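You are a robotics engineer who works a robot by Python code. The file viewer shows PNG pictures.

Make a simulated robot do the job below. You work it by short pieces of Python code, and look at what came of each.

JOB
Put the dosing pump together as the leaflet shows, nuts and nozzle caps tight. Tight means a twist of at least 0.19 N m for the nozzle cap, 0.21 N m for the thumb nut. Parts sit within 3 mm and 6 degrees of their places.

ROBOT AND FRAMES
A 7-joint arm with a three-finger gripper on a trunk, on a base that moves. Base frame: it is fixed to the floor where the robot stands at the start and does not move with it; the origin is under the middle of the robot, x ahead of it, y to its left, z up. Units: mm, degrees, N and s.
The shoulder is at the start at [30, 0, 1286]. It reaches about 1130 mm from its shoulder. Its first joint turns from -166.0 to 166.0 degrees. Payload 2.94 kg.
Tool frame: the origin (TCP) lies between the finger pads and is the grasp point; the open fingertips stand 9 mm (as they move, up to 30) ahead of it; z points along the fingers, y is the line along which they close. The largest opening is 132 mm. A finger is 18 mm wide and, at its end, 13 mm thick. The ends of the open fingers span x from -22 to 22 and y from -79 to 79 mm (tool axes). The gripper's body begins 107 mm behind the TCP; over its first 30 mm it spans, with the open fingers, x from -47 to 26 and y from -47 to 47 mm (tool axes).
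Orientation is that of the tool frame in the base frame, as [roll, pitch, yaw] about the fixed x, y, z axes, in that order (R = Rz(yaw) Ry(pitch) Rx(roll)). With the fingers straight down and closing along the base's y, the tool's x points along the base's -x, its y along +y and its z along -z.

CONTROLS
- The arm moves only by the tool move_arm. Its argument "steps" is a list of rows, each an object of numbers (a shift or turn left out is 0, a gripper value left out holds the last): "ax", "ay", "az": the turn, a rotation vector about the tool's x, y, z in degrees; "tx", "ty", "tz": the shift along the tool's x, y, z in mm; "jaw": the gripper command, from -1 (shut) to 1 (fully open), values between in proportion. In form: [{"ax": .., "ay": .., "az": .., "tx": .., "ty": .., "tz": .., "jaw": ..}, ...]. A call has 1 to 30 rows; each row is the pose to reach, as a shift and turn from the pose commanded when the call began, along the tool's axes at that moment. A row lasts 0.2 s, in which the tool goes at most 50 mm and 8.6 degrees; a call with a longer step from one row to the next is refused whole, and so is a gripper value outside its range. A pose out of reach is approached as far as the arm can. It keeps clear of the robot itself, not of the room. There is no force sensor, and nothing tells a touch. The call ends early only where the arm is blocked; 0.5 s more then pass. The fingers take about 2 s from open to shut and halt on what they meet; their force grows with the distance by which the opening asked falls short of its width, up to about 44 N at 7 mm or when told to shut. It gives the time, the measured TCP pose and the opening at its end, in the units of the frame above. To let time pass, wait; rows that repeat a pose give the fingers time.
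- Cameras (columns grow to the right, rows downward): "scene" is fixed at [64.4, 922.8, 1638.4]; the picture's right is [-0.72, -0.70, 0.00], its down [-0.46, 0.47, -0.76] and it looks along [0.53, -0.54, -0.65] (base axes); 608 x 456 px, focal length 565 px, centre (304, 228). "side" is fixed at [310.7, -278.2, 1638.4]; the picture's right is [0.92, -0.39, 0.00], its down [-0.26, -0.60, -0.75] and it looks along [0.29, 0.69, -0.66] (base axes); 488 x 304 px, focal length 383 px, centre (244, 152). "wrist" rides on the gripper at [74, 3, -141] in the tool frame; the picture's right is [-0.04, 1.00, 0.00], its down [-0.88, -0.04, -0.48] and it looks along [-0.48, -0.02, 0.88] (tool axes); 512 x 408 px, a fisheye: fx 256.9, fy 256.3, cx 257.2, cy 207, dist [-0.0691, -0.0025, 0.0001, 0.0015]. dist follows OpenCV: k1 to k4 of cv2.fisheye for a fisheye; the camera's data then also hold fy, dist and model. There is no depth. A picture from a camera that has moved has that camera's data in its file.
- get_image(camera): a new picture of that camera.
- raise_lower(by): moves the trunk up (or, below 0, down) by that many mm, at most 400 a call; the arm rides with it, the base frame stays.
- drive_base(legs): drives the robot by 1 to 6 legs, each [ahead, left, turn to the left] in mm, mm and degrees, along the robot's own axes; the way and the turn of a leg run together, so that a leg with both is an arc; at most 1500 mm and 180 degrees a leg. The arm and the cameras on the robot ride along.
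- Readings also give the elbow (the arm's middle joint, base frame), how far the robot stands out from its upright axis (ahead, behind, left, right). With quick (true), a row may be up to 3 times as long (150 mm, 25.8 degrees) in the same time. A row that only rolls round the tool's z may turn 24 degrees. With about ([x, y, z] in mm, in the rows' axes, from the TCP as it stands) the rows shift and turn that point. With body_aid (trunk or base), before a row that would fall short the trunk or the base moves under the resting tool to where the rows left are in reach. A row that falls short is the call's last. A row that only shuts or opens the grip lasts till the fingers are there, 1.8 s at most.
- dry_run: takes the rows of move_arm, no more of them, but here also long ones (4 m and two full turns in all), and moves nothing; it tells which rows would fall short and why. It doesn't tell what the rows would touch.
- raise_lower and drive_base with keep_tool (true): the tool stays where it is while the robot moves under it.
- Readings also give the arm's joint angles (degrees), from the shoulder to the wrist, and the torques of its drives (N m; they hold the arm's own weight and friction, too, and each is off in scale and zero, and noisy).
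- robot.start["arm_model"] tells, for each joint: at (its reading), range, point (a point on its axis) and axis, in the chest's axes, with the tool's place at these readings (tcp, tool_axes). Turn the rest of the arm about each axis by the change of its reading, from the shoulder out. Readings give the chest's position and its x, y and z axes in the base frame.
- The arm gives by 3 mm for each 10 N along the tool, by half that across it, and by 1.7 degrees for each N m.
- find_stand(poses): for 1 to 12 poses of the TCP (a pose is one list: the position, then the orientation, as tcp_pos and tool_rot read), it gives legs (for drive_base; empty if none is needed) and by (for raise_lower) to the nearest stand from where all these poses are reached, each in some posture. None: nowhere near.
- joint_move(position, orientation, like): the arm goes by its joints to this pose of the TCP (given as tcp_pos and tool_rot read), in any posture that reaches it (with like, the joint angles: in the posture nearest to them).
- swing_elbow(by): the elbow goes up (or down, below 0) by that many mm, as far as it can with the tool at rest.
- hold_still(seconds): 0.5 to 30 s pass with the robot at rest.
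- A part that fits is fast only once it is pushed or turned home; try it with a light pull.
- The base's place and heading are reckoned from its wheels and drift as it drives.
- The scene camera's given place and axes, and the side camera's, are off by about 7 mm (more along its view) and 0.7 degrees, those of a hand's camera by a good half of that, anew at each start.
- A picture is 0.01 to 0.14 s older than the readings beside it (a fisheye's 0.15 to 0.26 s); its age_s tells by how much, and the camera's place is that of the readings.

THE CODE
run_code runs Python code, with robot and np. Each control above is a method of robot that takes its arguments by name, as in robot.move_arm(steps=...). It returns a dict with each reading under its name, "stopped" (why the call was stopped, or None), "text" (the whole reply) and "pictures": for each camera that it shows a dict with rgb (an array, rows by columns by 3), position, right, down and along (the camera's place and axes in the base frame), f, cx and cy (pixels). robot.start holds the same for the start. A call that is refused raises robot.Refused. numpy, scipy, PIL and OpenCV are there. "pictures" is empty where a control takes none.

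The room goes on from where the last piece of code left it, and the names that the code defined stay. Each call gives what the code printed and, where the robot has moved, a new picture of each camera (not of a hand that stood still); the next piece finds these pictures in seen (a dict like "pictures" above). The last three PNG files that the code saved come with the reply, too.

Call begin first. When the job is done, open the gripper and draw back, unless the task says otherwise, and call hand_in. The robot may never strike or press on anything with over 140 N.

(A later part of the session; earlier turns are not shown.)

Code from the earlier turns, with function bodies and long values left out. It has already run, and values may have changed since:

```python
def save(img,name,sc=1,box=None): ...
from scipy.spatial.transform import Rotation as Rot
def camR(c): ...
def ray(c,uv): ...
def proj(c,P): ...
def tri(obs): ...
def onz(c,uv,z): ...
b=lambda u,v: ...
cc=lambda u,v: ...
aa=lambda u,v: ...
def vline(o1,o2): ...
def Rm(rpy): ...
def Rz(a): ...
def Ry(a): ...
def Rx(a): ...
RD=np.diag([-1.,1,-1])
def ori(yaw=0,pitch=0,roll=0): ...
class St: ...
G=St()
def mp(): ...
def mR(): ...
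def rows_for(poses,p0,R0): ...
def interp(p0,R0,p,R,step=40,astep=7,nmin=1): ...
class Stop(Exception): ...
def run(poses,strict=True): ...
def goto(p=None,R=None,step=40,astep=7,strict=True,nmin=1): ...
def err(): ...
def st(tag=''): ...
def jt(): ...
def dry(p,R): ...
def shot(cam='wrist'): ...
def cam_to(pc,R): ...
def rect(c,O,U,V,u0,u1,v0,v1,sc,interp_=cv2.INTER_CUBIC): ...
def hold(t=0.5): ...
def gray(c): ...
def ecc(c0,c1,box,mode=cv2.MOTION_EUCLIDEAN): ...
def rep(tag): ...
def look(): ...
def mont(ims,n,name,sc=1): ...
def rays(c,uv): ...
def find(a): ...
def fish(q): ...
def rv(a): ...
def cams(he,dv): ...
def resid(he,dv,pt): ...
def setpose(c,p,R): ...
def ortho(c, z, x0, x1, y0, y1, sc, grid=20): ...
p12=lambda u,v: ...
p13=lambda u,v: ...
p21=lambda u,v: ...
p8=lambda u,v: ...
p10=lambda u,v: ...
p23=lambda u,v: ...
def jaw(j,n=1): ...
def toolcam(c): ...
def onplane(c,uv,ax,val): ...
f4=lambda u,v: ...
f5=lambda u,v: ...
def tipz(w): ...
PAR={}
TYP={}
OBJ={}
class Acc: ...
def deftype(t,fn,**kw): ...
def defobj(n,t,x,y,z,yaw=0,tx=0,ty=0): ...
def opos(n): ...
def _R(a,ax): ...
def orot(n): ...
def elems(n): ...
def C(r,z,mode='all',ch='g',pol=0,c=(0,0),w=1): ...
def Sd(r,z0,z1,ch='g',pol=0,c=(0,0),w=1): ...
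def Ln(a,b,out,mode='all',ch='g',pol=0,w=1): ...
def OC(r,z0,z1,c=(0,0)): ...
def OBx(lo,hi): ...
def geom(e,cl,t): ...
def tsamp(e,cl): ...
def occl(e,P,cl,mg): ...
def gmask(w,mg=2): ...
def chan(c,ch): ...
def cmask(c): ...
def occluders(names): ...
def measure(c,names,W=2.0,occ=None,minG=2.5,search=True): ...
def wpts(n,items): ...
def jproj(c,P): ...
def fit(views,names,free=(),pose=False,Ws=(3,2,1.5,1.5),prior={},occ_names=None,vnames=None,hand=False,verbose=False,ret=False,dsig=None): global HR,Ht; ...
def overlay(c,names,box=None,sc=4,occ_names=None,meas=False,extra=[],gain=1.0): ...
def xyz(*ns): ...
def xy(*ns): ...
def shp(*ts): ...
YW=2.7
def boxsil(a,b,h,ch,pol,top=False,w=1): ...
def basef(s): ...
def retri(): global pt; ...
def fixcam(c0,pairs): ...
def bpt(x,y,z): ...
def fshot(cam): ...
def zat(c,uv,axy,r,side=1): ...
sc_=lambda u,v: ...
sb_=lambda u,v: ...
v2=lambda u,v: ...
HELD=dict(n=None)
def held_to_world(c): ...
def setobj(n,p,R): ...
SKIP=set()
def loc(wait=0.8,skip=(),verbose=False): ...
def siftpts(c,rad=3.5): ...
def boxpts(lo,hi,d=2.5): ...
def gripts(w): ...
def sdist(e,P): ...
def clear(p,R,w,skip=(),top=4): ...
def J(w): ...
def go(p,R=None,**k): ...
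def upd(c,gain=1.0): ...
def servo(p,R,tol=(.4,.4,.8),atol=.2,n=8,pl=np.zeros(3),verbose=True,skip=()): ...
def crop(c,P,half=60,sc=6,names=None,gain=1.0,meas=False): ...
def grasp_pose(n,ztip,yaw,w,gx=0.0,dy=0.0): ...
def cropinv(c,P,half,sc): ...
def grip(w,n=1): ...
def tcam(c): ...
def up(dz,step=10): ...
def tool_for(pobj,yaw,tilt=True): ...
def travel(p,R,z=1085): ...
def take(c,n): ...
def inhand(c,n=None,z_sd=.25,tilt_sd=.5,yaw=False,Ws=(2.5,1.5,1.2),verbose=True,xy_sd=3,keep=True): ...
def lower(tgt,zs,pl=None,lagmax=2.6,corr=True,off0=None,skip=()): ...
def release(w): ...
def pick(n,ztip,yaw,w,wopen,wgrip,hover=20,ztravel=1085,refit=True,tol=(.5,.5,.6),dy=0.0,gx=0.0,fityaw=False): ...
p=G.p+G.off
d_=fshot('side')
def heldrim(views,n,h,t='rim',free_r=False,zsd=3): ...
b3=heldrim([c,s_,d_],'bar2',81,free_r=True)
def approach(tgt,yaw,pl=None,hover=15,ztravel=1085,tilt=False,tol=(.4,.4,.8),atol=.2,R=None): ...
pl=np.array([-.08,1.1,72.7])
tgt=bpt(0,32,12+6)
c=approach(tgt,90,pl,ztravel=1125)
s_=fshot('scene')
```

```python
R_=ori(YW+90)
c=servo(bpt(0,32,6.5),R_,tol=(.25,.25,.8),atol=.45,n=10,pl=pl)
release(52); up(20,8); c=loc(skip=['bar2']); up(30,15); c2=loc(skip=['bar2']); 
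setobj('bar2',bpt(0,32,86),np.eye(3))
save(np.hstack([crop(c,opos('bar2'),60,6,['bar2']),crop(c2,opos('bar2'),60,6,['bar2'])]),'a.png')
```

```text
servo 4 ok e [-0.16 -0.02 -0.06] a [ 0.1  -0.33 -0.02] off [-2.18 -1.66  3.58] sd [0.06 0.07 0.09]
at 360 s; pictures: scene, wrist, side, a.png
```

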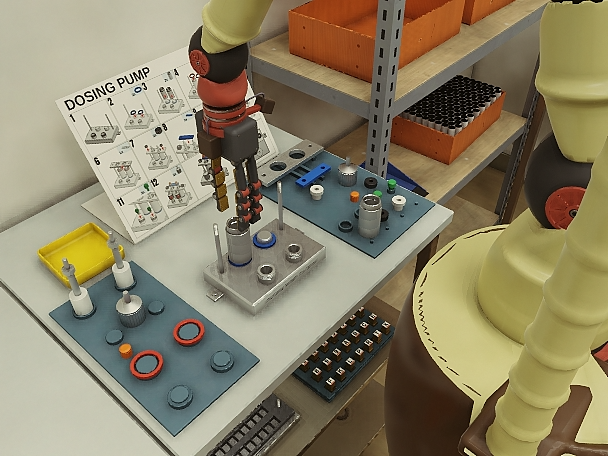

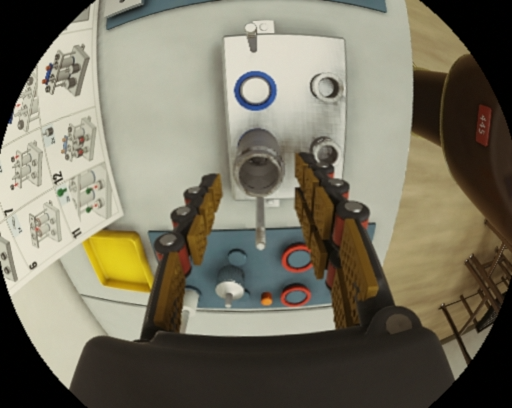

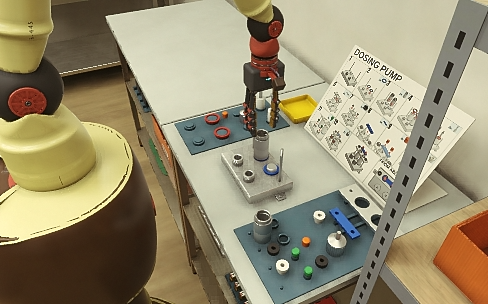

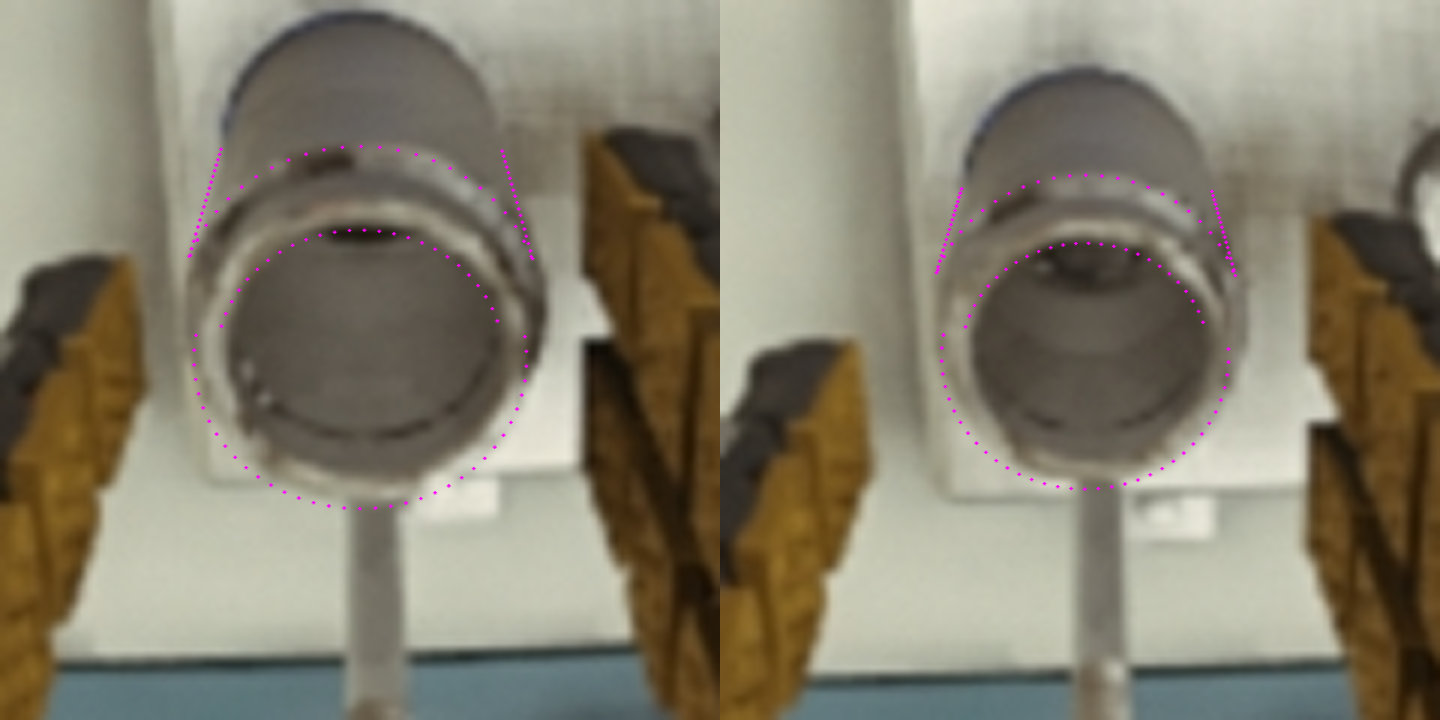

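```python
SKIP|={'bar2','blue1'}
def servo(p,R,tol=(.4,.4,.8),atol=.35,n=10,pl=np.zeros(3),verbose=True,skip=()):
    p=np.array(p,float); tol=np.array(tol); atol=max(atol,.3) if np.isscalar(atol) else np.array(atol)
    for i in range(n):
        c=loc(skip=skip); e=c['P']+c['R']@pl-p; a=Rot.from_matrix(c['R']@R.T).as_rotvec(degrees=True); upd(c)
        ok=(np.abs(e)<=tol).all() and (np.abs(a)<=atol).all()
        if ok or i==n-1: break
        dR=rv(-a*(np.abs(a)>atol*.6)*(1 if i==0 else .7)); g=1.0 if (i==0 or np.abs(e).max()>1.2) else .8
        R1=dR@G.R; goto(G.p-g*e+G.R@pl-R1@pl,R1)
    if verbose: print('servo %d'%(i+1),'ok' if ok else 'NOT OK','e',e,'a',a,'off',G.off,'sd',c['sd'][:3])
    G.ok=ok
    return c
c=pick('bar1',930,90,43,54,37,hover=45,ztravel=1085)
up(12,4); up(30,15)
p=G.p+G.off; go([p[0],p[1],1130]); go([750,435,1130]); go([750,435,1030]); c=loc(verbose=True); inhand(c,keep=False)
s_=fshot('scene'); d_=fshot('side'); pl=heldrim([c,s_,d_],'bar1',80.5)
tgt=bpt(0,-32,12+6); c=approach(tgt,90,pl,ztravel=1125)
save(crop(G.c,bpt(0,-32,30),70,6,['bar1','blue2']),'a.png')
```

```text
clear [(39.2, 'nut1'), (44.9, 'mats'), (66.5, 'orR'), (68.7, 'gr1')]
servo 2 ok e [-0.56 -0.07 -0.16] a [-0.17 -0.19 -0.04] off [-0.71 -2.11  3.58] sd [0.06 0.08 0.1 ]
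refit [-0.08 -0.27  0.  ]
servo 4 ok e [-0.5   0.09 -0.15] a [-0.06 -0.01 -0.03] off [-2.62 -2.16  2.42] sd [0.05 0.06 0.09]
expected [ 0.13  1.12 -7.7 ]
inhand bar1 [ 0.82  0.97 -7.74] d [ 0.69 -0.15 -0.04] tilt [ 0.06 -0.32] yaw -92.70 sd [0.14 0.12 0.24 0.49 0.39] n 45 mad 0.27 w 41.8
loc [ 752.62  436.15 1028.64] cmd-off [ 0.   -1.    1.06] read-off [ 0.52 -0.75 -0.06] ang [-0.12 -0.12 -0.03] sd [0.09 0.06 0.06] pts 210
inhand bar1 [ 0.81  1.51 -7.67] d [-0.01  0.53  0.08] tilt [-0.14  0.08] yaw -92.70 sd [0.15 0.12 0.24 0.47 0.47] n 28 mad 0.22 w 41.8
_rim    x=751.52(0.08) y=435.29(0.10) z=955.52(0.33) n 153 mad 0.10 
rim - expected [ 0.02 -0.37 -0.36] tool [ 0.74  1.05 73.12]
clear [(24.9, 'bar2'), (28.5, 'base'), (58.2, 'blue2'), (63.0, 'blue1')]
servo 2 ok e [ 0.03  0.36 -1.24] a [-0.03  0.1  -0.01] off [-3.7  -0.75  1.7 ] sd [0.09 0.1  0.07]
servo 4 ok e [ 0.34 -0.29 -0.53] a [-0.02  0.1  -0.01] off [-2.05 -1.87  1.78] sd [0.09 0.09 0.08]
at 401 s; pictures: scene, wrist, side, a.png
```

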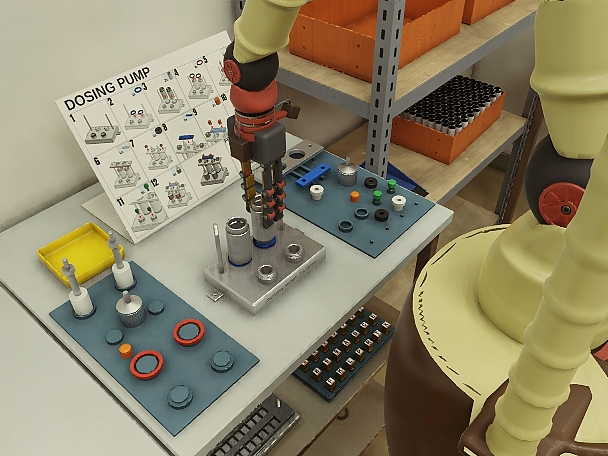

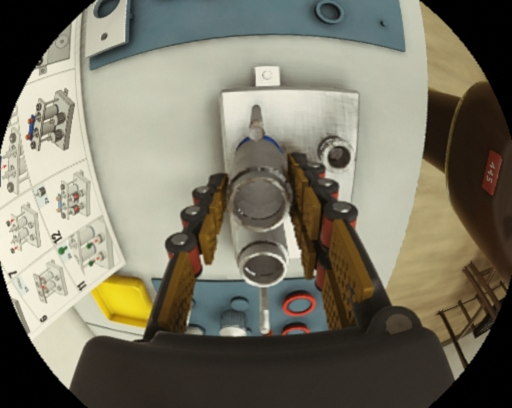

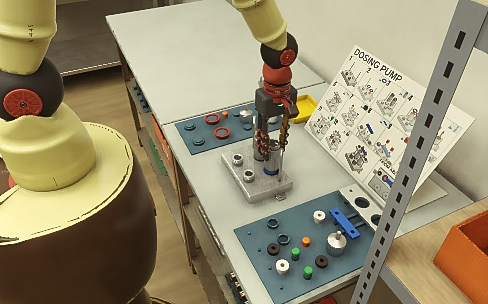

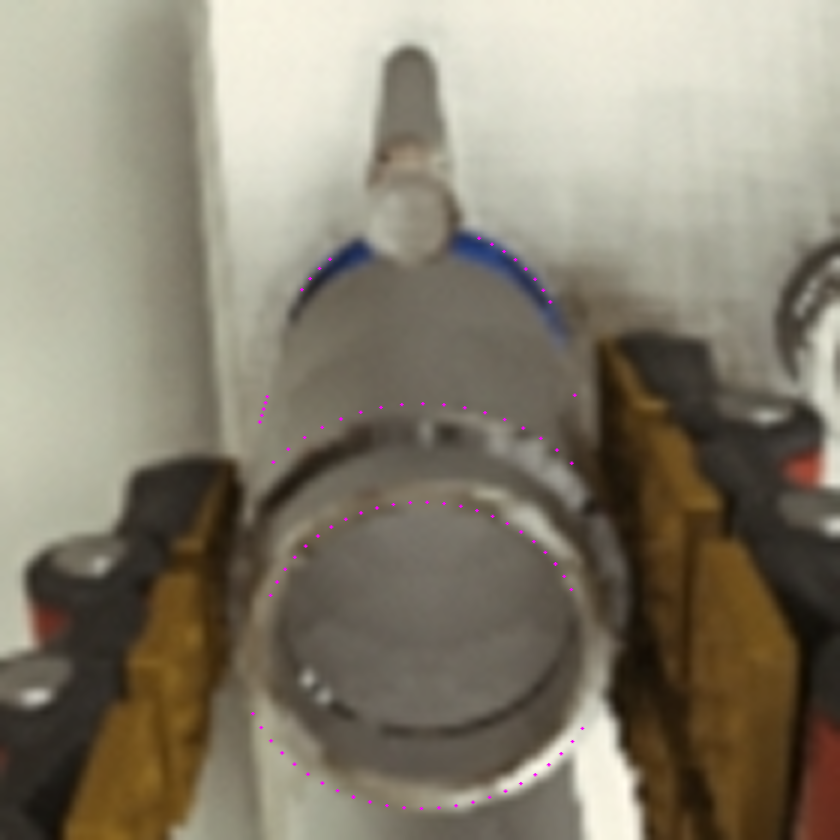

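```python
ok=lower(tgt,[925.5,923,920.5,918],pl=pl,lagmax=2.2)
if ok:
    c=servo(bpt(0,-32,6.2),R_,tol=(.25,.25,.7),atol=.45,n=10,pl=pl)
    release(52); up(20,8); setobj('bar1',bpt(0,-32,86),np.eye(3)); SKIP|={'bar1','blue2'}
    go([675,435,1085]); jaw(J(90)); B2=[]
    for p,yaw in [((675,480,1075),90),((675,430,1075),90),((700,435,1075),45),((735,435,1075),0),((700,435,1075),-45),((675,420,1075),-90),((700,435,1085),0)]:
        go(p,ori(YW+yaw)); B2.append(loc(verbose=True))
    s_=fshot('scene'); d_=fshot('side')
    mont([crop(v,bpt(0,0,86),70,3,['bar1','bar2']) for v in B2],4,'a.png')
```

```text
z 925.5 -> 926.60 lag 1.10 exy [ 0.76 -0.05] offxy [-1.4  -1.83] ang [-0.17 -0.   -0.04] tau [-34.66, -21.92, -10.28] w 41.8
z 923.0 -> 924.80 lag 1.80 exy [0.47 1.06] offxy [-1.13 -0.68] ang [-0.2   0.01 -0.05] tau [-34.7, -21.95, -10.0] w 41.8
z 920.5 -> 922.49 lag 1.99 exy [ 0.06 -0.12] offxy [-1.19 -1.17] ang [-0.17  0.03 -0.04] tau [-35.32, -22.0, -10.01] w 41.8
z 918.0 -> 919.75 lag 1.75 exy [-0.3  -0.43] offxy [-1.55 -1.44] ang [-0.2   0.03 -0.06] tau [-34.75, -22.16, -9.84] w 41.8
servo 3 ok e [-0.02 -0.24 -0.34] a [-0.01  0.1  -0.01] off [-1.64 -1.94  2.91] sd [0.08 0.09 0.07]
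loc [ 673.41  480.79 1073.3 ] cmd-off [-3.24 -1.15  1.22] read-off [0.11 0.89 1.  ] ang [-0.05 -0.07 -0.12] sd [0.11 0.1  0.09] pts 152
loc [ 674.7   431.36 1074.69] cmd-off [-1.94 -0.58  2.6 ] read-off [-0.1  -0.54  0.99] ang [-0.09 -0.05 -0.13] sd [0.11 0.1  0.08] pts 182
loc [ 699.21  435.18 1073.96] cmd-off [-2.43 -1.76  1.88] read-off [ 0.31  0.38 -0.14] ang [-0.26  0.17 -0.1 ] sd [0.11 0.1  0.07] pts 172
loc [ 733.27  434.05 1074.92] cmd-off [-3.37 -2.89  2.84] read-off [0.47 0.65 0.12] ang [-0.02  0.07 -0.1 ] sd [0.09 0.08 0.06] pts 165
loc [ 698.06  434.83 1075.63] cmd-off [-3.58 -2.12  3.55] read-off [ 0.16  0.13 -0.17] ang [-0.28 -0.13 -0.03] sd [0.11 0.1  0.08] pts 84
loc [ 672.25  420.56 1074.37] cmd-off [-4.4  -1.38  2.28] read-off [-1.45  1.76  0.07] ang [-0.34 -0.01 -0.05] sd [0.11 0.1  0.09] pts 170
loc [ 699.69  435.58 1084.54] cmd-off [-1.95 -1.36  2.45] read-off [-0.51 -0.22  0.04] ang [-0.14 -0.04  0.03] sd [0.09 0.09 0.06] pts 138
at 431 s; pictures: scene, wrist, side, a.png
```

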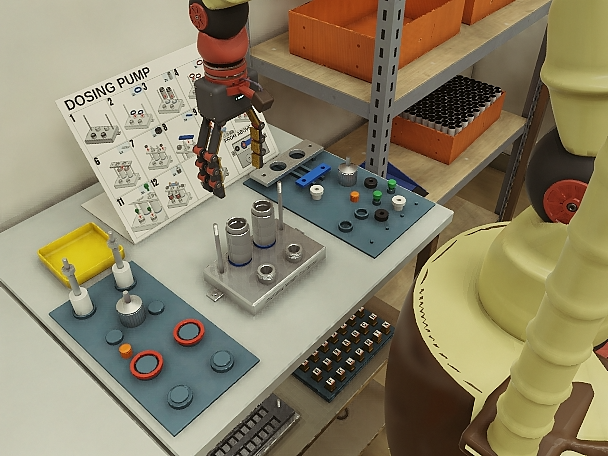

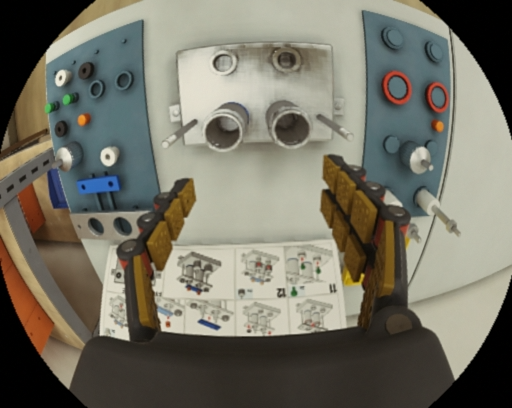

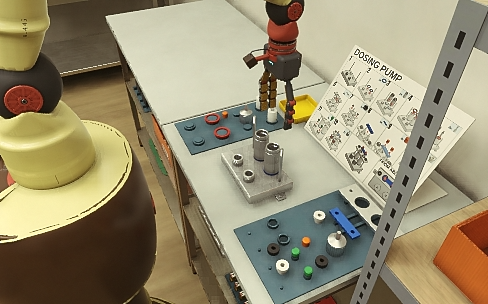

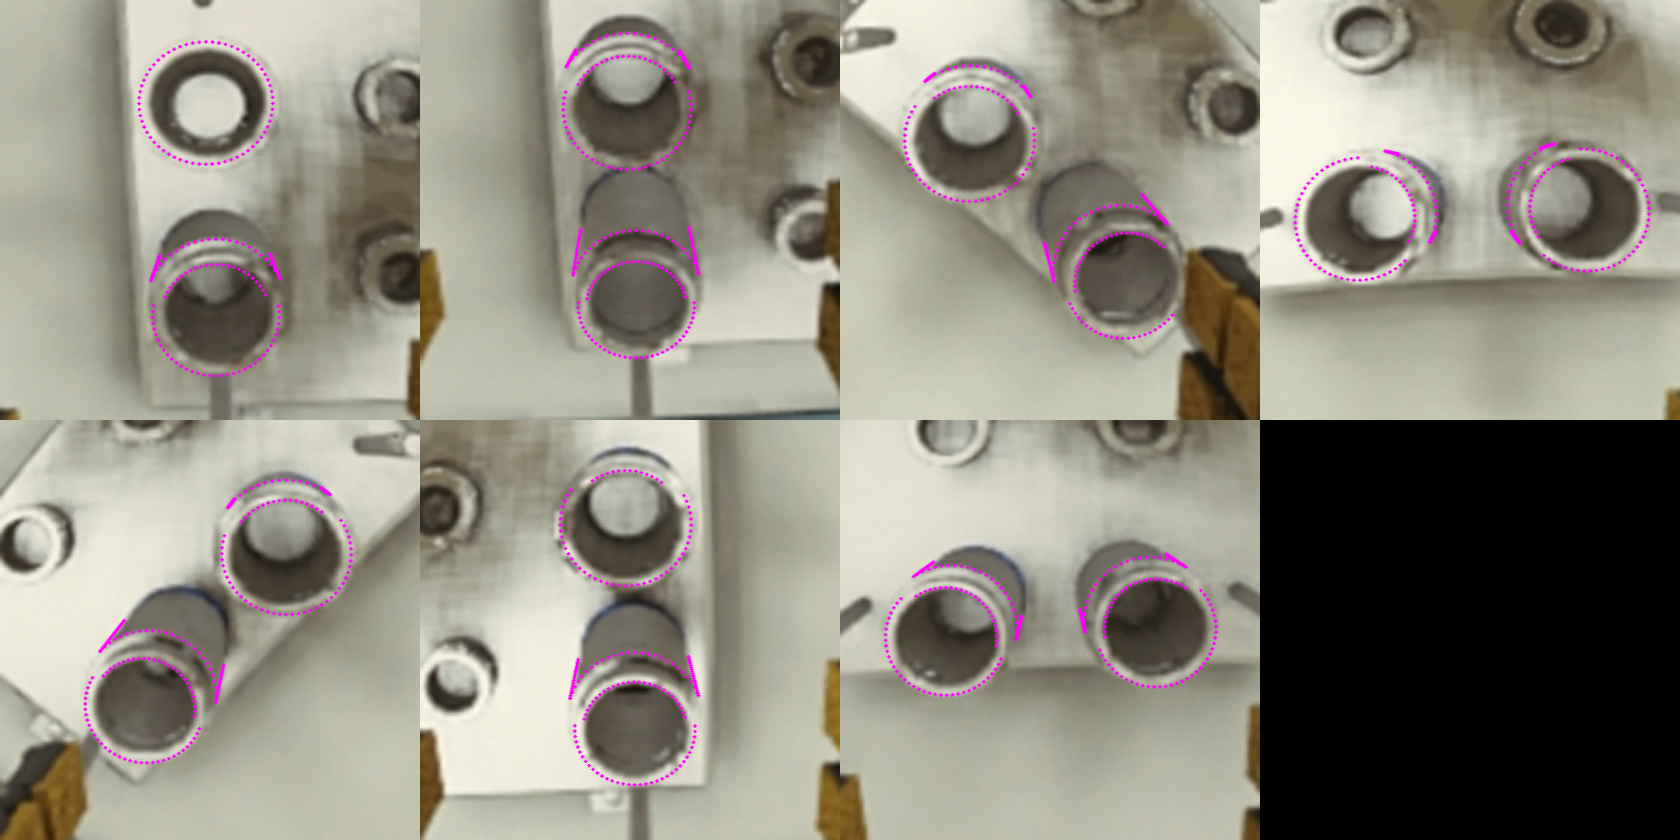

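```python
TYP['barrel']=lambda s:[C(s.ri,0,'all','g',-1),OC(s.r,-s.h,-s.hn),OC(s.rn,-s.hn,0)]
PAR['barrel.hn']=11.5
fit(B2+[s_,d_],['bar1','bar2'],xyz('bar1','bar2')+['barrel.ri'],occ_names=list(OBJ),verbose=2,Ws=(2,1.5,1.2))
def inbase(p): return orot('base').T@(np.array(p)-opos('base'))
print(inbase(opos('bar1')),inbase(opos('bar2')))
SKIP-={'bar1','bar2'}
c=pick('red1',894.6,90,50,59,46)
up(15,5); up(25,25); c=loc(); inhand(c)
save(crop(B2[0],opos('bar1'),35,10,['bar1']),'a.png')
```

```text
bar1    x=674.64(0.04) y=403.87(0.05) z=996.34(0.17) n 553 mad 0.29 [0:553 +0.08 0.29]
bar2    x=671.36(0.05) y=467.26(0.05) z=996.09(0.16) n 544 mad 0.33 [0:544 +0.10 0.33]
barrel.ri=15.81(0.02)
[ -0.08 -31.8   85.33] [-0.46 31.67 85.08]
clear [(9.6, 'mats'), (34.5, 'disc1'), (39.9, 'nozL'), (40.7, 'base')]
servo 4 ok e [-0.26 -0.4  -0.77] a [-0.01  0.1  -0.11] off [-1.89 -2.73  1.68] sd [0.05 0.06 0.08]
refit [ 0.06 -0.31  0.  ]
servo 1 ok e [ 0.04  0.32 -0.21] a [-0.02  0.1  -0.12] off [-1.85 -2.41  1.47] sd [0.04 0.05 0.07]
expected [ 0.42  1.35 23.04]
inhand red1 [ 0.53  1.34 22.88] d [ 0.11 -0.01 -0.16] tilt [-0.34 -0.44] yaw -92.58 sd [0.12 0.09 0.23 0.43 0.36] n 97 mad 0.24 w 48.6
inhand red1 [ 0.6   1.35 22.85] d [ 0.07  0.   -0.02] tilt [-0.2  -0.58] yaw -92.58 sd [0.12 0.1  0.23 0.43 0.37] n 89 mad 0.35 w 48.6
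at 448 s; pictures: scene, wrist, side, a.png
```

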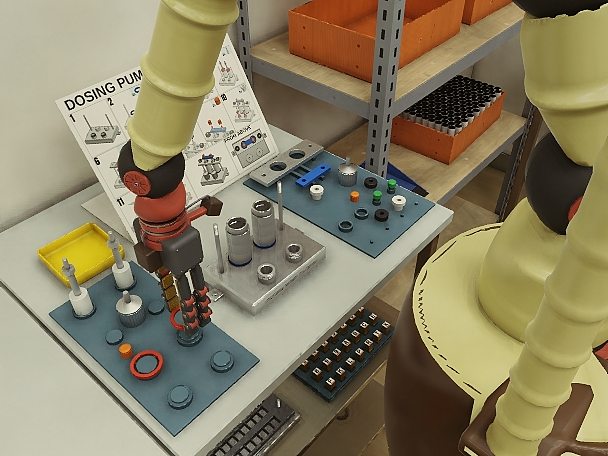

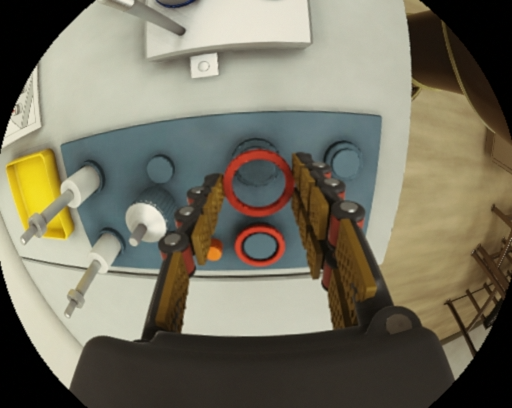

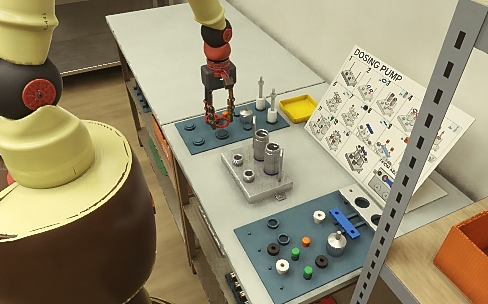

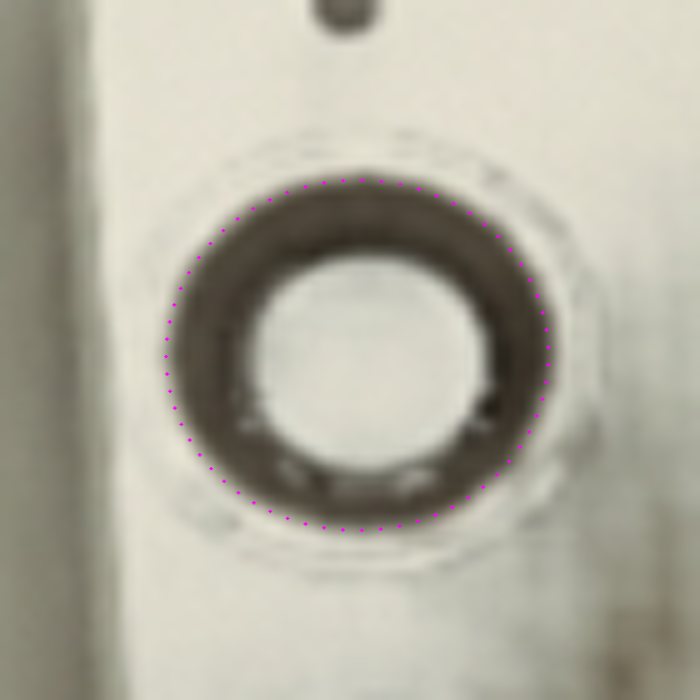

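```python
tgt=opos('bar2')+[0,0,5+5]; c=approach(tgt,90,hover=25,ztravel=1085)
a_=crop(G.c,opos('bar2'),60,6,['red1','bar2'])
ok=lower(tgt,[1002.8,1000.5,998,995,992.5,990.5,989,987.5],lagmax=2.0)
s_=fshot('scene'); save(np.hstack([a_,crop(G.c,opos('bar2'),60,6,['red1','bar2']),crop(s_,opos('bar2'),36,10,['red1'])]),'a.png')
```

```text
clear [(6.9, 'bar2'), (30.3, 'base'), (30.4, 'bar1'), (85.3, 'blue1')]
servo 2 ok e [0.31 0.5  1.07] a [-0.12  0.02 -0.08] off [-2.83 -1.94  2.84] sd [0.08 0.08 0.08]
servo 3 ok e [-0.02  0.13 -0.59] a [ 0.12 -0.2  -0.07] off [-2.81 -0.67  1.94] sd [0.06 0.07 0.08]
z 1002.8 -> 1002.82 lag 0.02 exy [ 0.97 -0.26] offxy [-1.83 -1.06] ang [-0.11 -0.39 -0.04] tau [-31.98, -20.45, -9.21] w 48.6
z 1000.5 -> 1001.02 lag 0.52 exy [-0.41 -1.03] offxy [-2.52 -1.99] ang [-0.16 -0.37 -0.05] tau [-31.45, -20.22, -9.6] w 48.6
z 998.0 -> 998.29 lag 0.29 exy [-0.33 -0.71] offxy [-2.73 -2.4 ] ang [-0.15 -0.38 -0.04] tau [-31.8, -20.53, -9.1] w 48.6
z 995.0 -> 995.60 lag 0.60 exy [ 0.48 -0.22] offxy [-2.16 -2.41] ang [-0.13 -0.38 -0.05] tau [-31.96, -20.18, -9.36] w 48.6
z 992.5 -> 993.91 lag 1.41 exy [-0.5   0.04] offxy [-2.8  -2.32] ang [-0.1  -0.38 -0.03] tau [-32.19, -20.4, -9.43] w 48.6
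z 990.5 -> 991.81 lag 1.30 exy [0.17 0.63] offxy [-2.36 -1.66] ang [-0.29 -0.1  -0.03] tau [-31.56, -19.58, -9.51] w 48.6
z 989.0 -> 991.67 lag 2.68 exy [0.17 0.4 ] offxy [-2.25 -1.47] ang [-0.23 -0.09 -0.04] tau [-29.82, -18.7, -8.78] w 48.6
contact
at 470 s; pictures: scene, wrist, side
```

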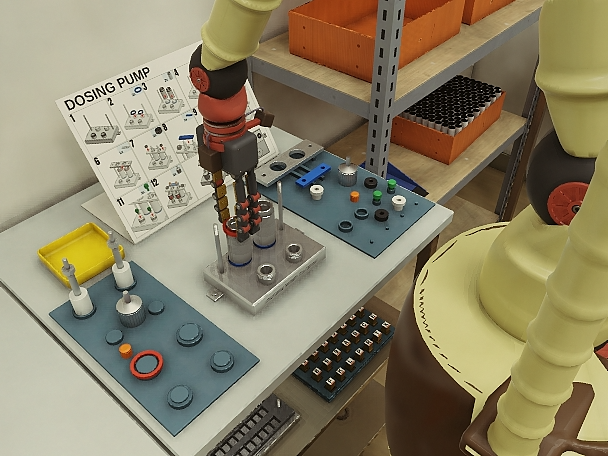

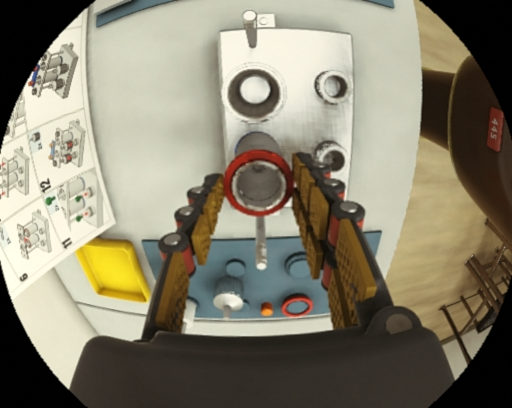

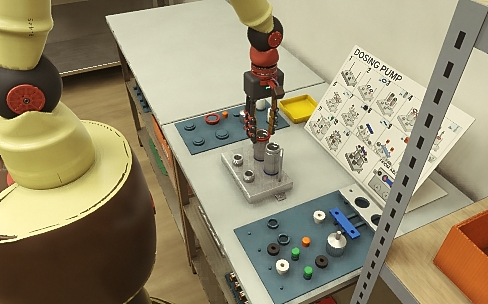

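```python
up(1.2); c=loc(); release(58); up(25,8); c=loc(skip=['red1','bar2']); s_=fshot('scene'); d_=fshot('side')
setobj('red1',opos('bar2')-[0,0,5],np.eye(3)); fit([c,s_,d_],['red1','bar2'],xyz('red1')+xy('bar2'),occ_names=list(OBJ),verbose=1); print(inbase(opos('red1')),inbase(opos('bar2')))
save(np.hstack([crop(c,opos('bar2'),60,6,['red1','bar2']),crop(s_,opos('bar2'),36,10,['red1'])]),'a.png')
c=pick('red2',894.6,90,50,59,46)
up(15,5); up(25,25); c=loc(); inhand(c)
tgt=opos('bar1')+[0,0,5+5]; c=approach(tgt,90,hover=25,ztravel=1085)
```

```text
red1    x=671.33(0.09) y=467.91(0.23) z=990.07(0.41) n 123 mad 0.30 
bar2    x=670.99(0.09) y=466.88(0.10) n 174 mad 0.36 
[-0.46 32.32 79.07] [-0.84 31.31 85.08]
clear [(-2.8, 'orL'), (9.6, 'mats'), (34.3, 'disc2'), (43.8, 'nozL')]
Traceback (most recent call last):
  File "code42", line 5, in <module>
    c=pick('red2',894.6,90,50,59,46)
  File "code32", line 3, in pick
    p,R=grasp_pose(n,ztip,yaw,w,gx=gx,dy=dy); cl=clear(p,R,wopen,skip=[n]); print('clear',cl); assert cl[0][0]>0.8
                                                                                                      ^^^^^^^^^^^^
AssertionError
at 474 s; pictures: scene, wrist, side, a.png
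```

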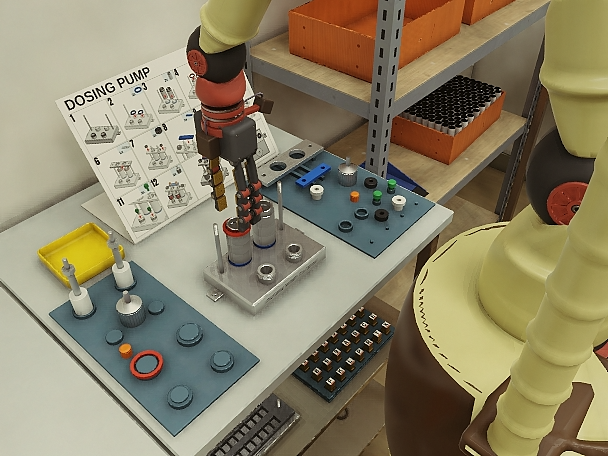

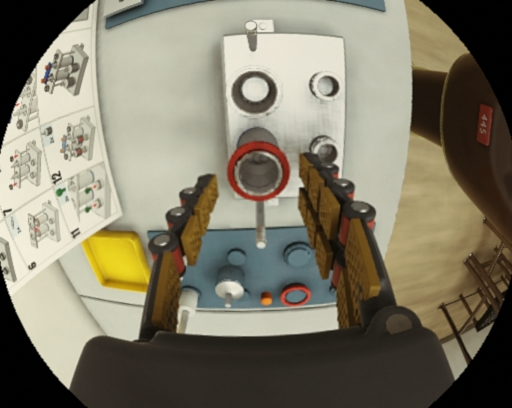

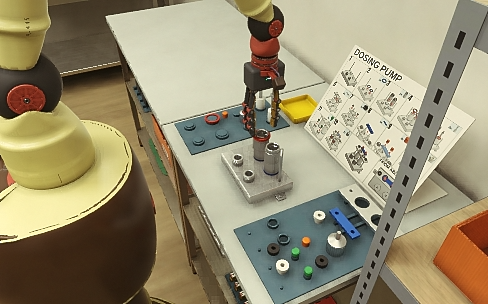

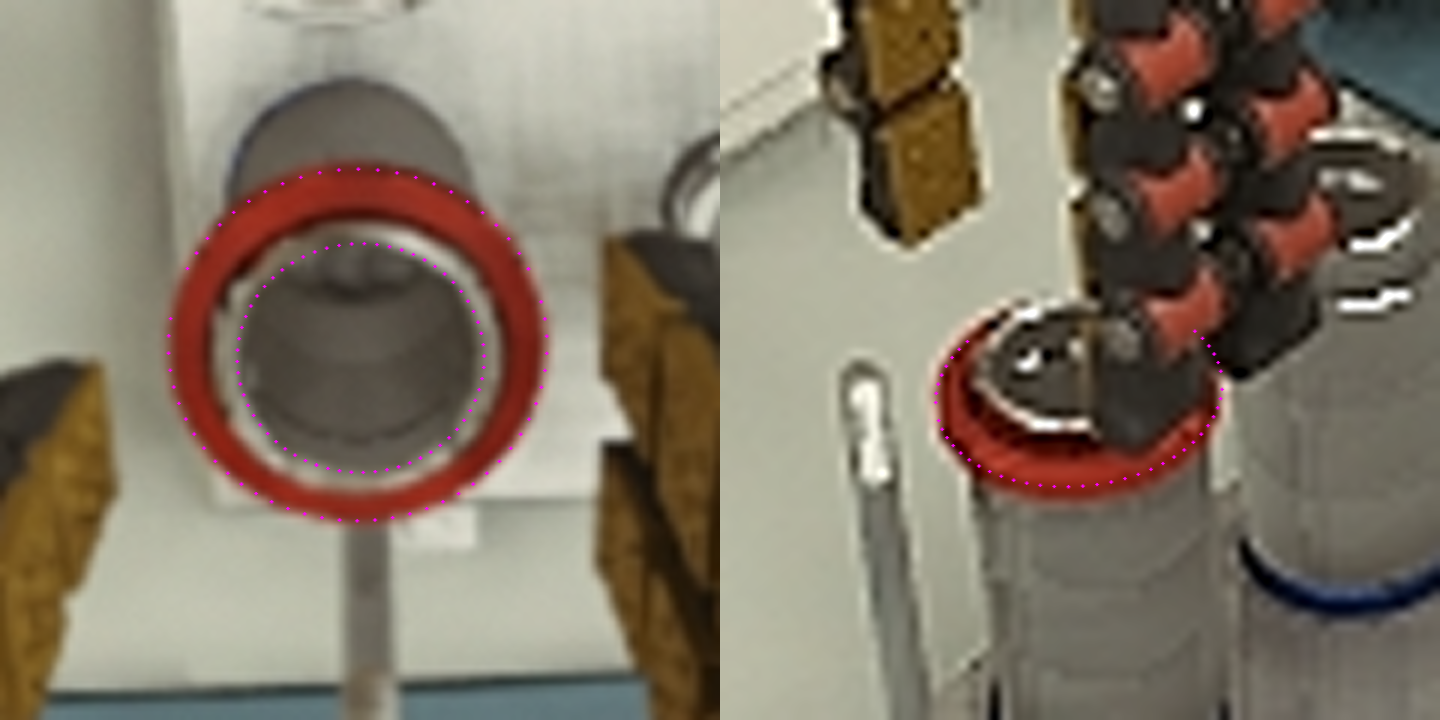

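```python
SKIP|={'red1'}
for yaw in (0,15,30): print(yaw,clear(*grasp_pose('red2',894.6,yaw,50),59,skip=['red2']))
c=pick('red2',894.6,10,50,59,46)
up(15,5); up(25,25); c=loc(); inhand(c)
tgt=opos('bar1')+[0,0,5+5]; c=approach(tgt,90,hover=25,ztravel=1085); inhand(c,keep=False)
save(crop(G.c,opos('bar1'),60,6,['red2','bar1']),'a.png')
```

```text
0 [(9.6, 'mats'), (27.0, 'orL'), (60.9, 'disc2'), (72.5, 'nozL')]
15 [(9.6, 'mats'), (36.2, 'orL'), (60.0, 'nozL'), (64.9, 'disc2')]
30 [(9.6, 'mats'), (28.1, 'orL'), (49.4, 'nozL'), (55.8, 'disc2')]
clear [(9.6, 'mats'), (33.4, 'orL'), (64.1, 'nozL'), (67.3, 'disc2')]
servo 4 ok e [-0.26 -0.22 -0.12] a [ 0.2   0.01 -0.03] off [-2.4  -1.57  1.94] sd [0.06 0.06 0.08]
refit [-0.14 -0.06  0.  ]
servo 8 ok e [-0.15  0.14 -0.46] a [ 0.06  0.11 -0.03] off [-2.96 -2.43  1.52] sd [0.05 0.05 0.07]
expected [-0.4   1.06 22.77]
inhand red2 [ 0.06  1.   22.65] d [ 0.46 -0.06 -0.12] tilt [ 0.1  -0.65] yaw -12.69 sd [0.12 0.09 0.23 0.42 0.35] n 107 mad 0.18 w 49.2
inhand red2 [ 0.24  0.95 22.66] d [ 0.18 -0.05  0.02] tilt [ 0.17 -0.62] yaw -12.69 sd [0.12 0.09 0.23 0.42 0.38] n 94 mad 0.27 w 49.2
clear [(6.9, 'bar1'), (26.0, 'red1'), (29.3, 'bar2'), (31.0, 'base')]
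servo 2 ok e [-0.23  0.15  0.42] a [0.14 0.19 0.25] off [-1.92 -0.78  4.68] sd [0.09 0.09 0.08]
servo 1 ok e [-0.22 -0.39 -0.3 ] a [-0.3   0.02  0.25] off [-2.13 -1.06  4.38] sd [0.08 0.09 0.07]
inhand red2 [ 0.22  0.96 22.72] d [-0.02  0.02  0.05] tilt [ 0.13 -0.48] yaw -12.69 sd [0.13 0.12 0.23 0.44 0.37] n 70 mad 0.41 w 48.7
at 510 s; pictures: scene, wrist, side, a.png
```

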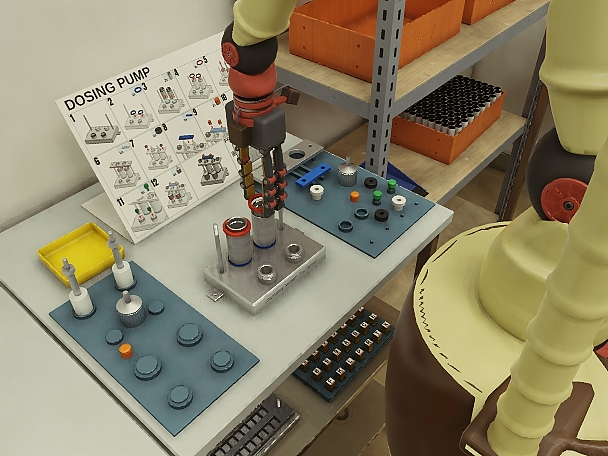

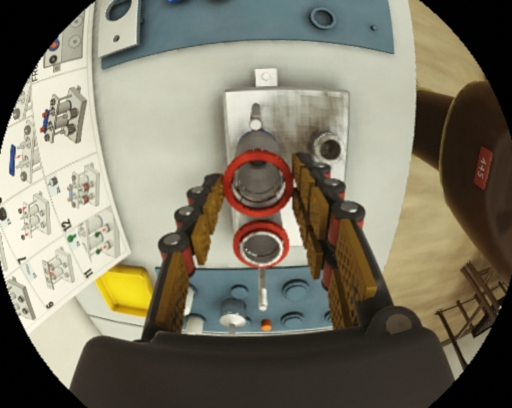

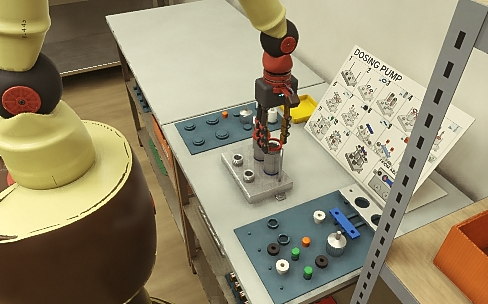

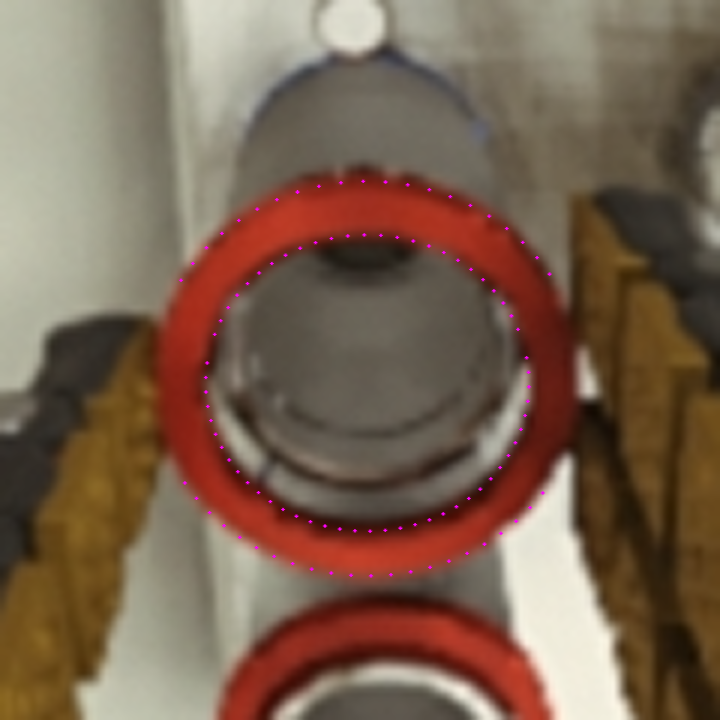

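```python
ok=lower(tgt,[1002.8,1000.3,997,993.5,991.5],lagmax=2.2)
zt=(G.c['P']+G.c['R']@HELD['p'])[2]
def survey(poses,skip=()):
    out=[]
    for p,yaw in poses: go(p,ori(YW+yaw)); out.append(loc(skip=skip))
    return out
if zt<993.5:
    release(58); up(25,8); setobj('red2',opos('bar1')-[0,0,5],np.eye(3)); SKIP|={'red2'}
    go([675,435,1085]); jaw(J(90))
    B3=survey([((675,480,1075),90),((675,430,1075),90),((735,435,1075),0),((675,420,1075),-90),((700,435,1085),0)],skip=['bar1','bar2'])
    s_=fshot('scene'); d_=fshot('side'); nn=['red1','red2','bar1','bar2']
    fit(B3+[s_,d_],nn,xyz(*nn),occ_names=list(OBJ),verbose=1,Ws=(2,1.5,1.2)); print([inbase(opos(n)) for n in nn])
    mont([crop(v,bpt(0,0,86),70,4,nn) for v in B3]+[crop(s_,bpt(0,0,66),40,7,nn)],3,'a.png')
```

```text
z 1002.8 -> 1001.38 lag -1.42 exy [-0.72 -0.84] offxy [-2.78 -1.78] ang [-0.16  0.03  0.19] tau [-31.46, -20.08, -9.25] w 48.7
z 1000.3 -> 998.85 lag -1.45 exy [ 0.37 -0.01] offxy [-2.18 -1.53] ang [-0.19  0.05  0.2 ] tau [-31.61, -20.81, -9.82] w 48.7
z 997.0 -> 995.65 lag -1.35 exy [-0.11  0.4 ] offxy [-2.4 -1.1] ang [-0.24  0.05  0.17] tau [-31.61, -20.25, -9.53] w 48.7
z 993.5 -> 991.67 lag -1.83 exy [-0.23  0.33] offxy [-2.55 -0.9 ] ang [-0.21 -0.01  0.18] tau [-31.84, -20.43, -9.46] w 48.7
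z 991.5 -> 991.34 lag -0.16 exy [ 0.57 -0.45] offxy [-1.97 -1.48] ang [-0.14 -0.14  0.21] tau [-30.19, -19.27, -8.91] w 48.7
red1    x=671.58(0.05) y=467.81(0.07) z=990.83(0.17) n 339 mad 0.23 
red2    x=675.52(0.05) y=403.55(0.06) z=990.11(0.18) n 331 mad 0.34 
bar1    x=674.77(0.05) y=403.80(0.06) z=996.52(0.18) n 432 mad 0.31 
bar2    x=671.33(0.05) y=467.01(0.05) z=995.97(0.18) n 429 mad 0.33 
[array([-0.21, 32.21, 79.82]), array([  0.79, -32.16,  79.11]), array([  0.04, -31.88,  85.51]), array([-0.49, 31.42, 84.96])]
at 536 s; pictures: scene, wrist, side, a.png
```

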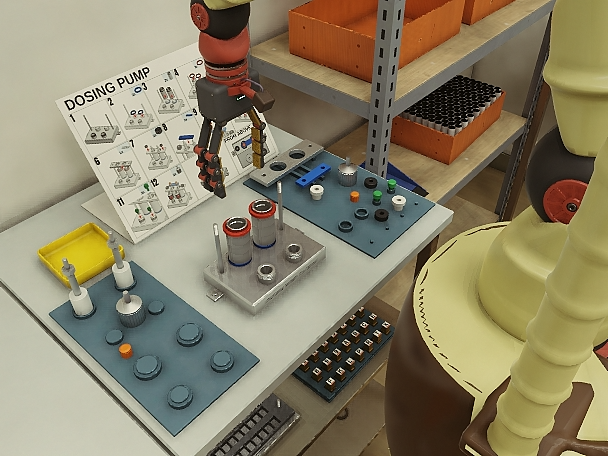

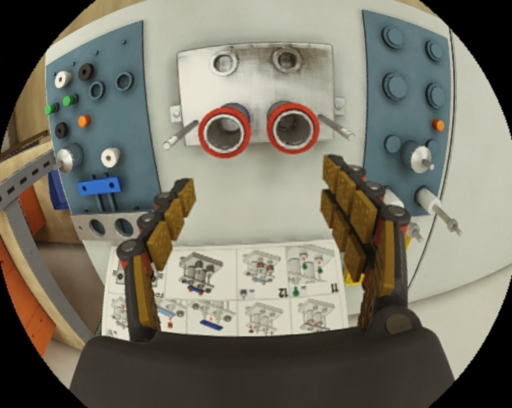

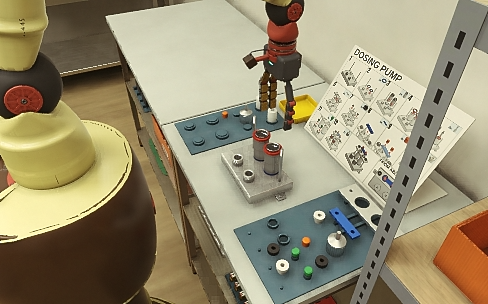

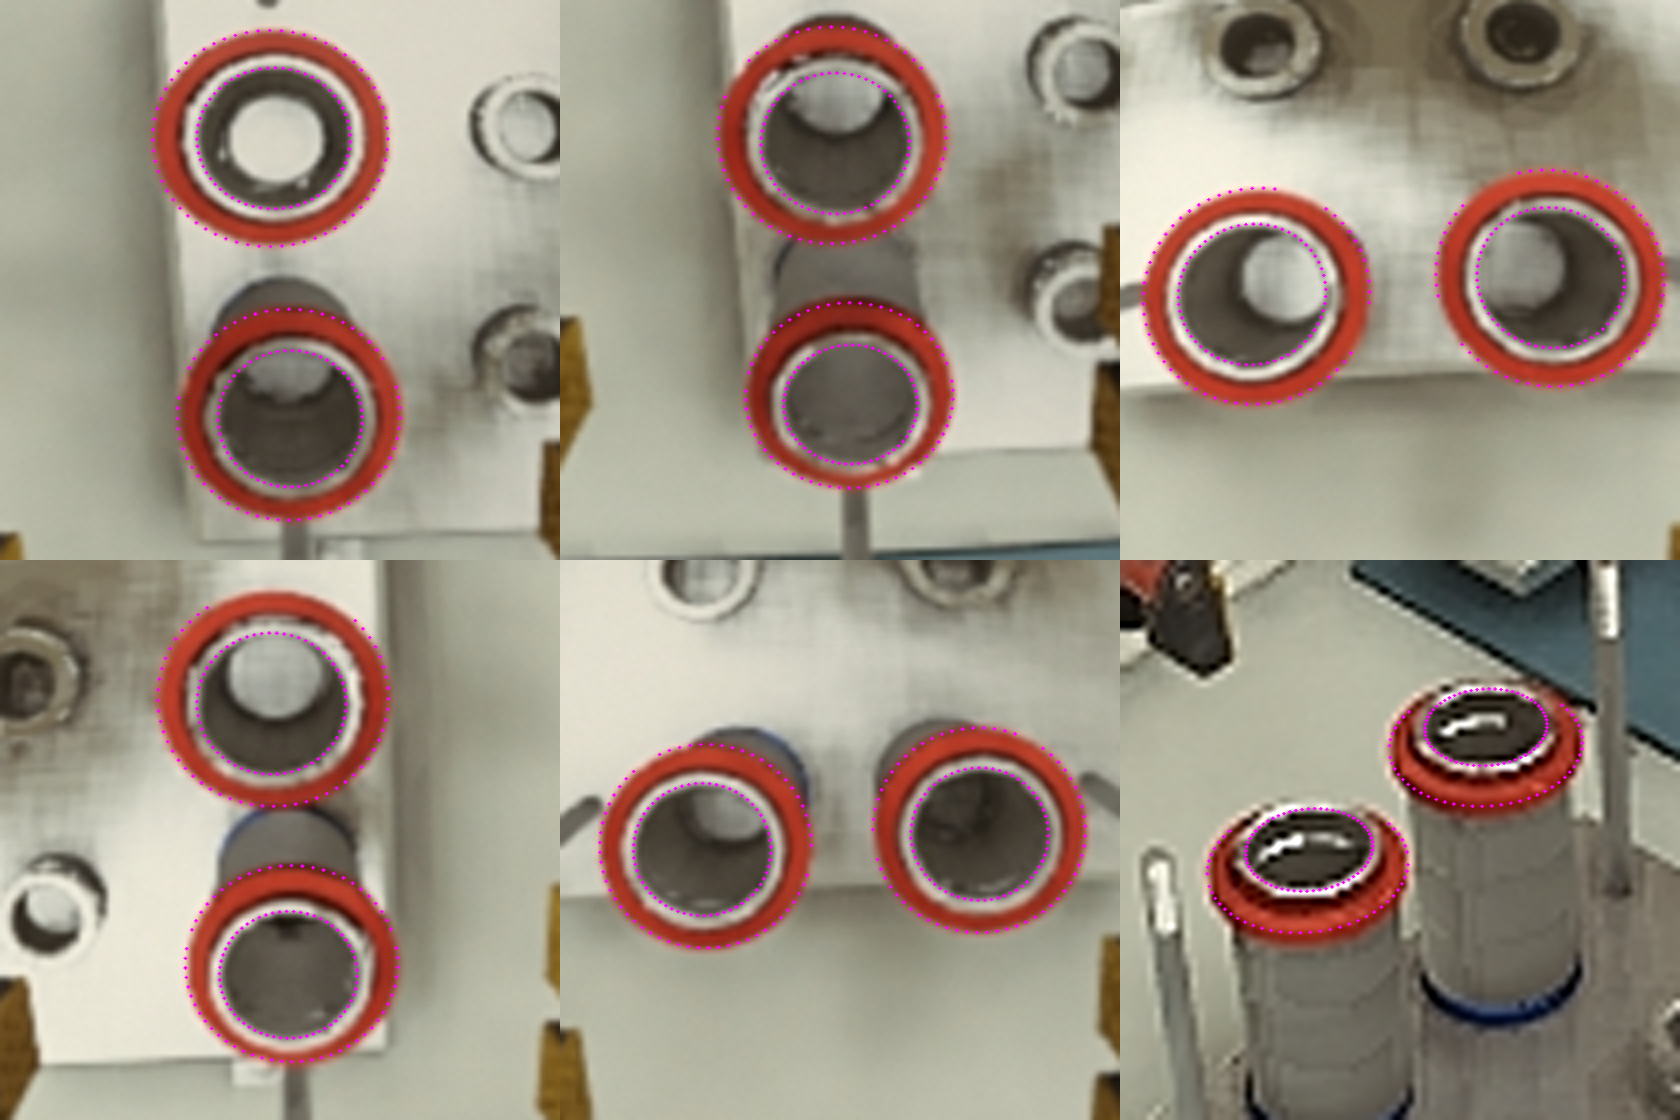

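```python
for yaw in (0,90): print(yaw,clear(*grasp_pose('pis1',976,yaw,20),32,skip=['pis1']))
c=pick('pis1',976,90,19,32,13,hover=42,ztravel=1085,refit=False)
up(12,4); up(30,15); c=loc(); inhand(c,keep=False)
deftype('prim',lambda s:[C(s.r,0,'near','R',1),Sd(s.r,1,40,'R',1)],r=15.2)
go([790,625,1125]); go([650,640,1125]); go([650,640,1085]); c=loc(verbose=True); s_=fshot('scene'); d_=fshot('side')
def heldrim(views,n,h,t='rim',free_r=False,zsd=3,tilt=False):
    held_to_world(views[0]); b0=opos(n)+orot(n)@[0,0,-h]; setobj('_rim',b0,orot(n)); OBJ['_rim']=t; views[0]['mask']=gmask(views[0]['w'],0)
    fit(views,['_rim'],xyz('_rim')+([t+'.r'] if free_r else [])+(['_rim:tx','_rim:ty'] if tilt else []),Ws=(3,2,1.5,1.2),verbose=1,prior={'_rim:z':(b0[2],zsd)})
    q=opos('_rim'); out=views[0]['R'].T@(q-views[0]['P']); print('rim - expected',q-b0,'tool',out); G.rimov=[]
    for v in views:
        u,w_=np.round(proj(v,q+[0,0,15])).astype(int); G.rimov.append(overlay(v,['_rim'],(u-35,w_-35,u+35,w_+35),8))
    del OBJ['_rim']; return out
pl=heldrim([c,s_,d_],'pis1',126,'prim',free_r=True); mont(G.rimov,3,'a.png')
save(crop(c,opos('pis1')-[0,0,50],60,8,['pis1']),'b.png')
```

```text
0 [(39.9, 'pis2'), (56.9, 'nozL'), (81.3, 'tray'), (89.8, 'mats')]
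90 [(52.4, 'nozL'), (55.3, 'pis2'), (77.8, 'tray'), (89.8, 'mats')]
clear [(52.4, 'nozL'), (55.3, 'pis2'), (77.7, 'tray'), (89.7, 'mats')]
servo 4 ok e [-0.19 -0.15 -0.23] a [-0.11 -0.06 -0.09] off [-2.58 -0.47  2.29] sd [0.1  0.08 0.1 ]
servo 4 ok e [ 0.41  0.45 -0.15] a [-0.12 -0.08 -0.1 ] off [-1.38 -1.78  2.98] sd [0.07 0.07 0.11]
expected [ 0.44  1.73 -8.66]
inhand pis1 [ 0.56  1.42 -8.66] d [ 0.12 -0.31  0.  ] tilt [-0.09  0.24] yaw -92.61 sd [0.47 0.23 0.25 0.18 0.31] n 75 mad 0.28 w 18.7
inhand pis1 [ 0.75  1.29 -8.65] d [ 0.19 -0.12  0.  ] tilt [-0.08  0.13] yaw -92.61 sd [0.32 0.22 0.25 0.17 0.23] n 71 mad 0.22 w 18.7
loc [ 651.39  644.58 1083.4 ] cmd-off [0.01 2.8  1.37] read-off [ 1.39 -0.42 -0.9 ] ang [-0.27  0.11 -0.29] sd [0.15 0.17 0.12] pts 38
_rim    x=650.01(0.13) y=643.79(0.13) z=968.01(0.41) n 145 mad 0.10 
prim.r=15.04(0.11)
rim - expected [0.1  0.33 1.96] tool [  0.76   1.12 115.39]
at 562 s; pictures: scene, wrist, side, a.png, b.png
```

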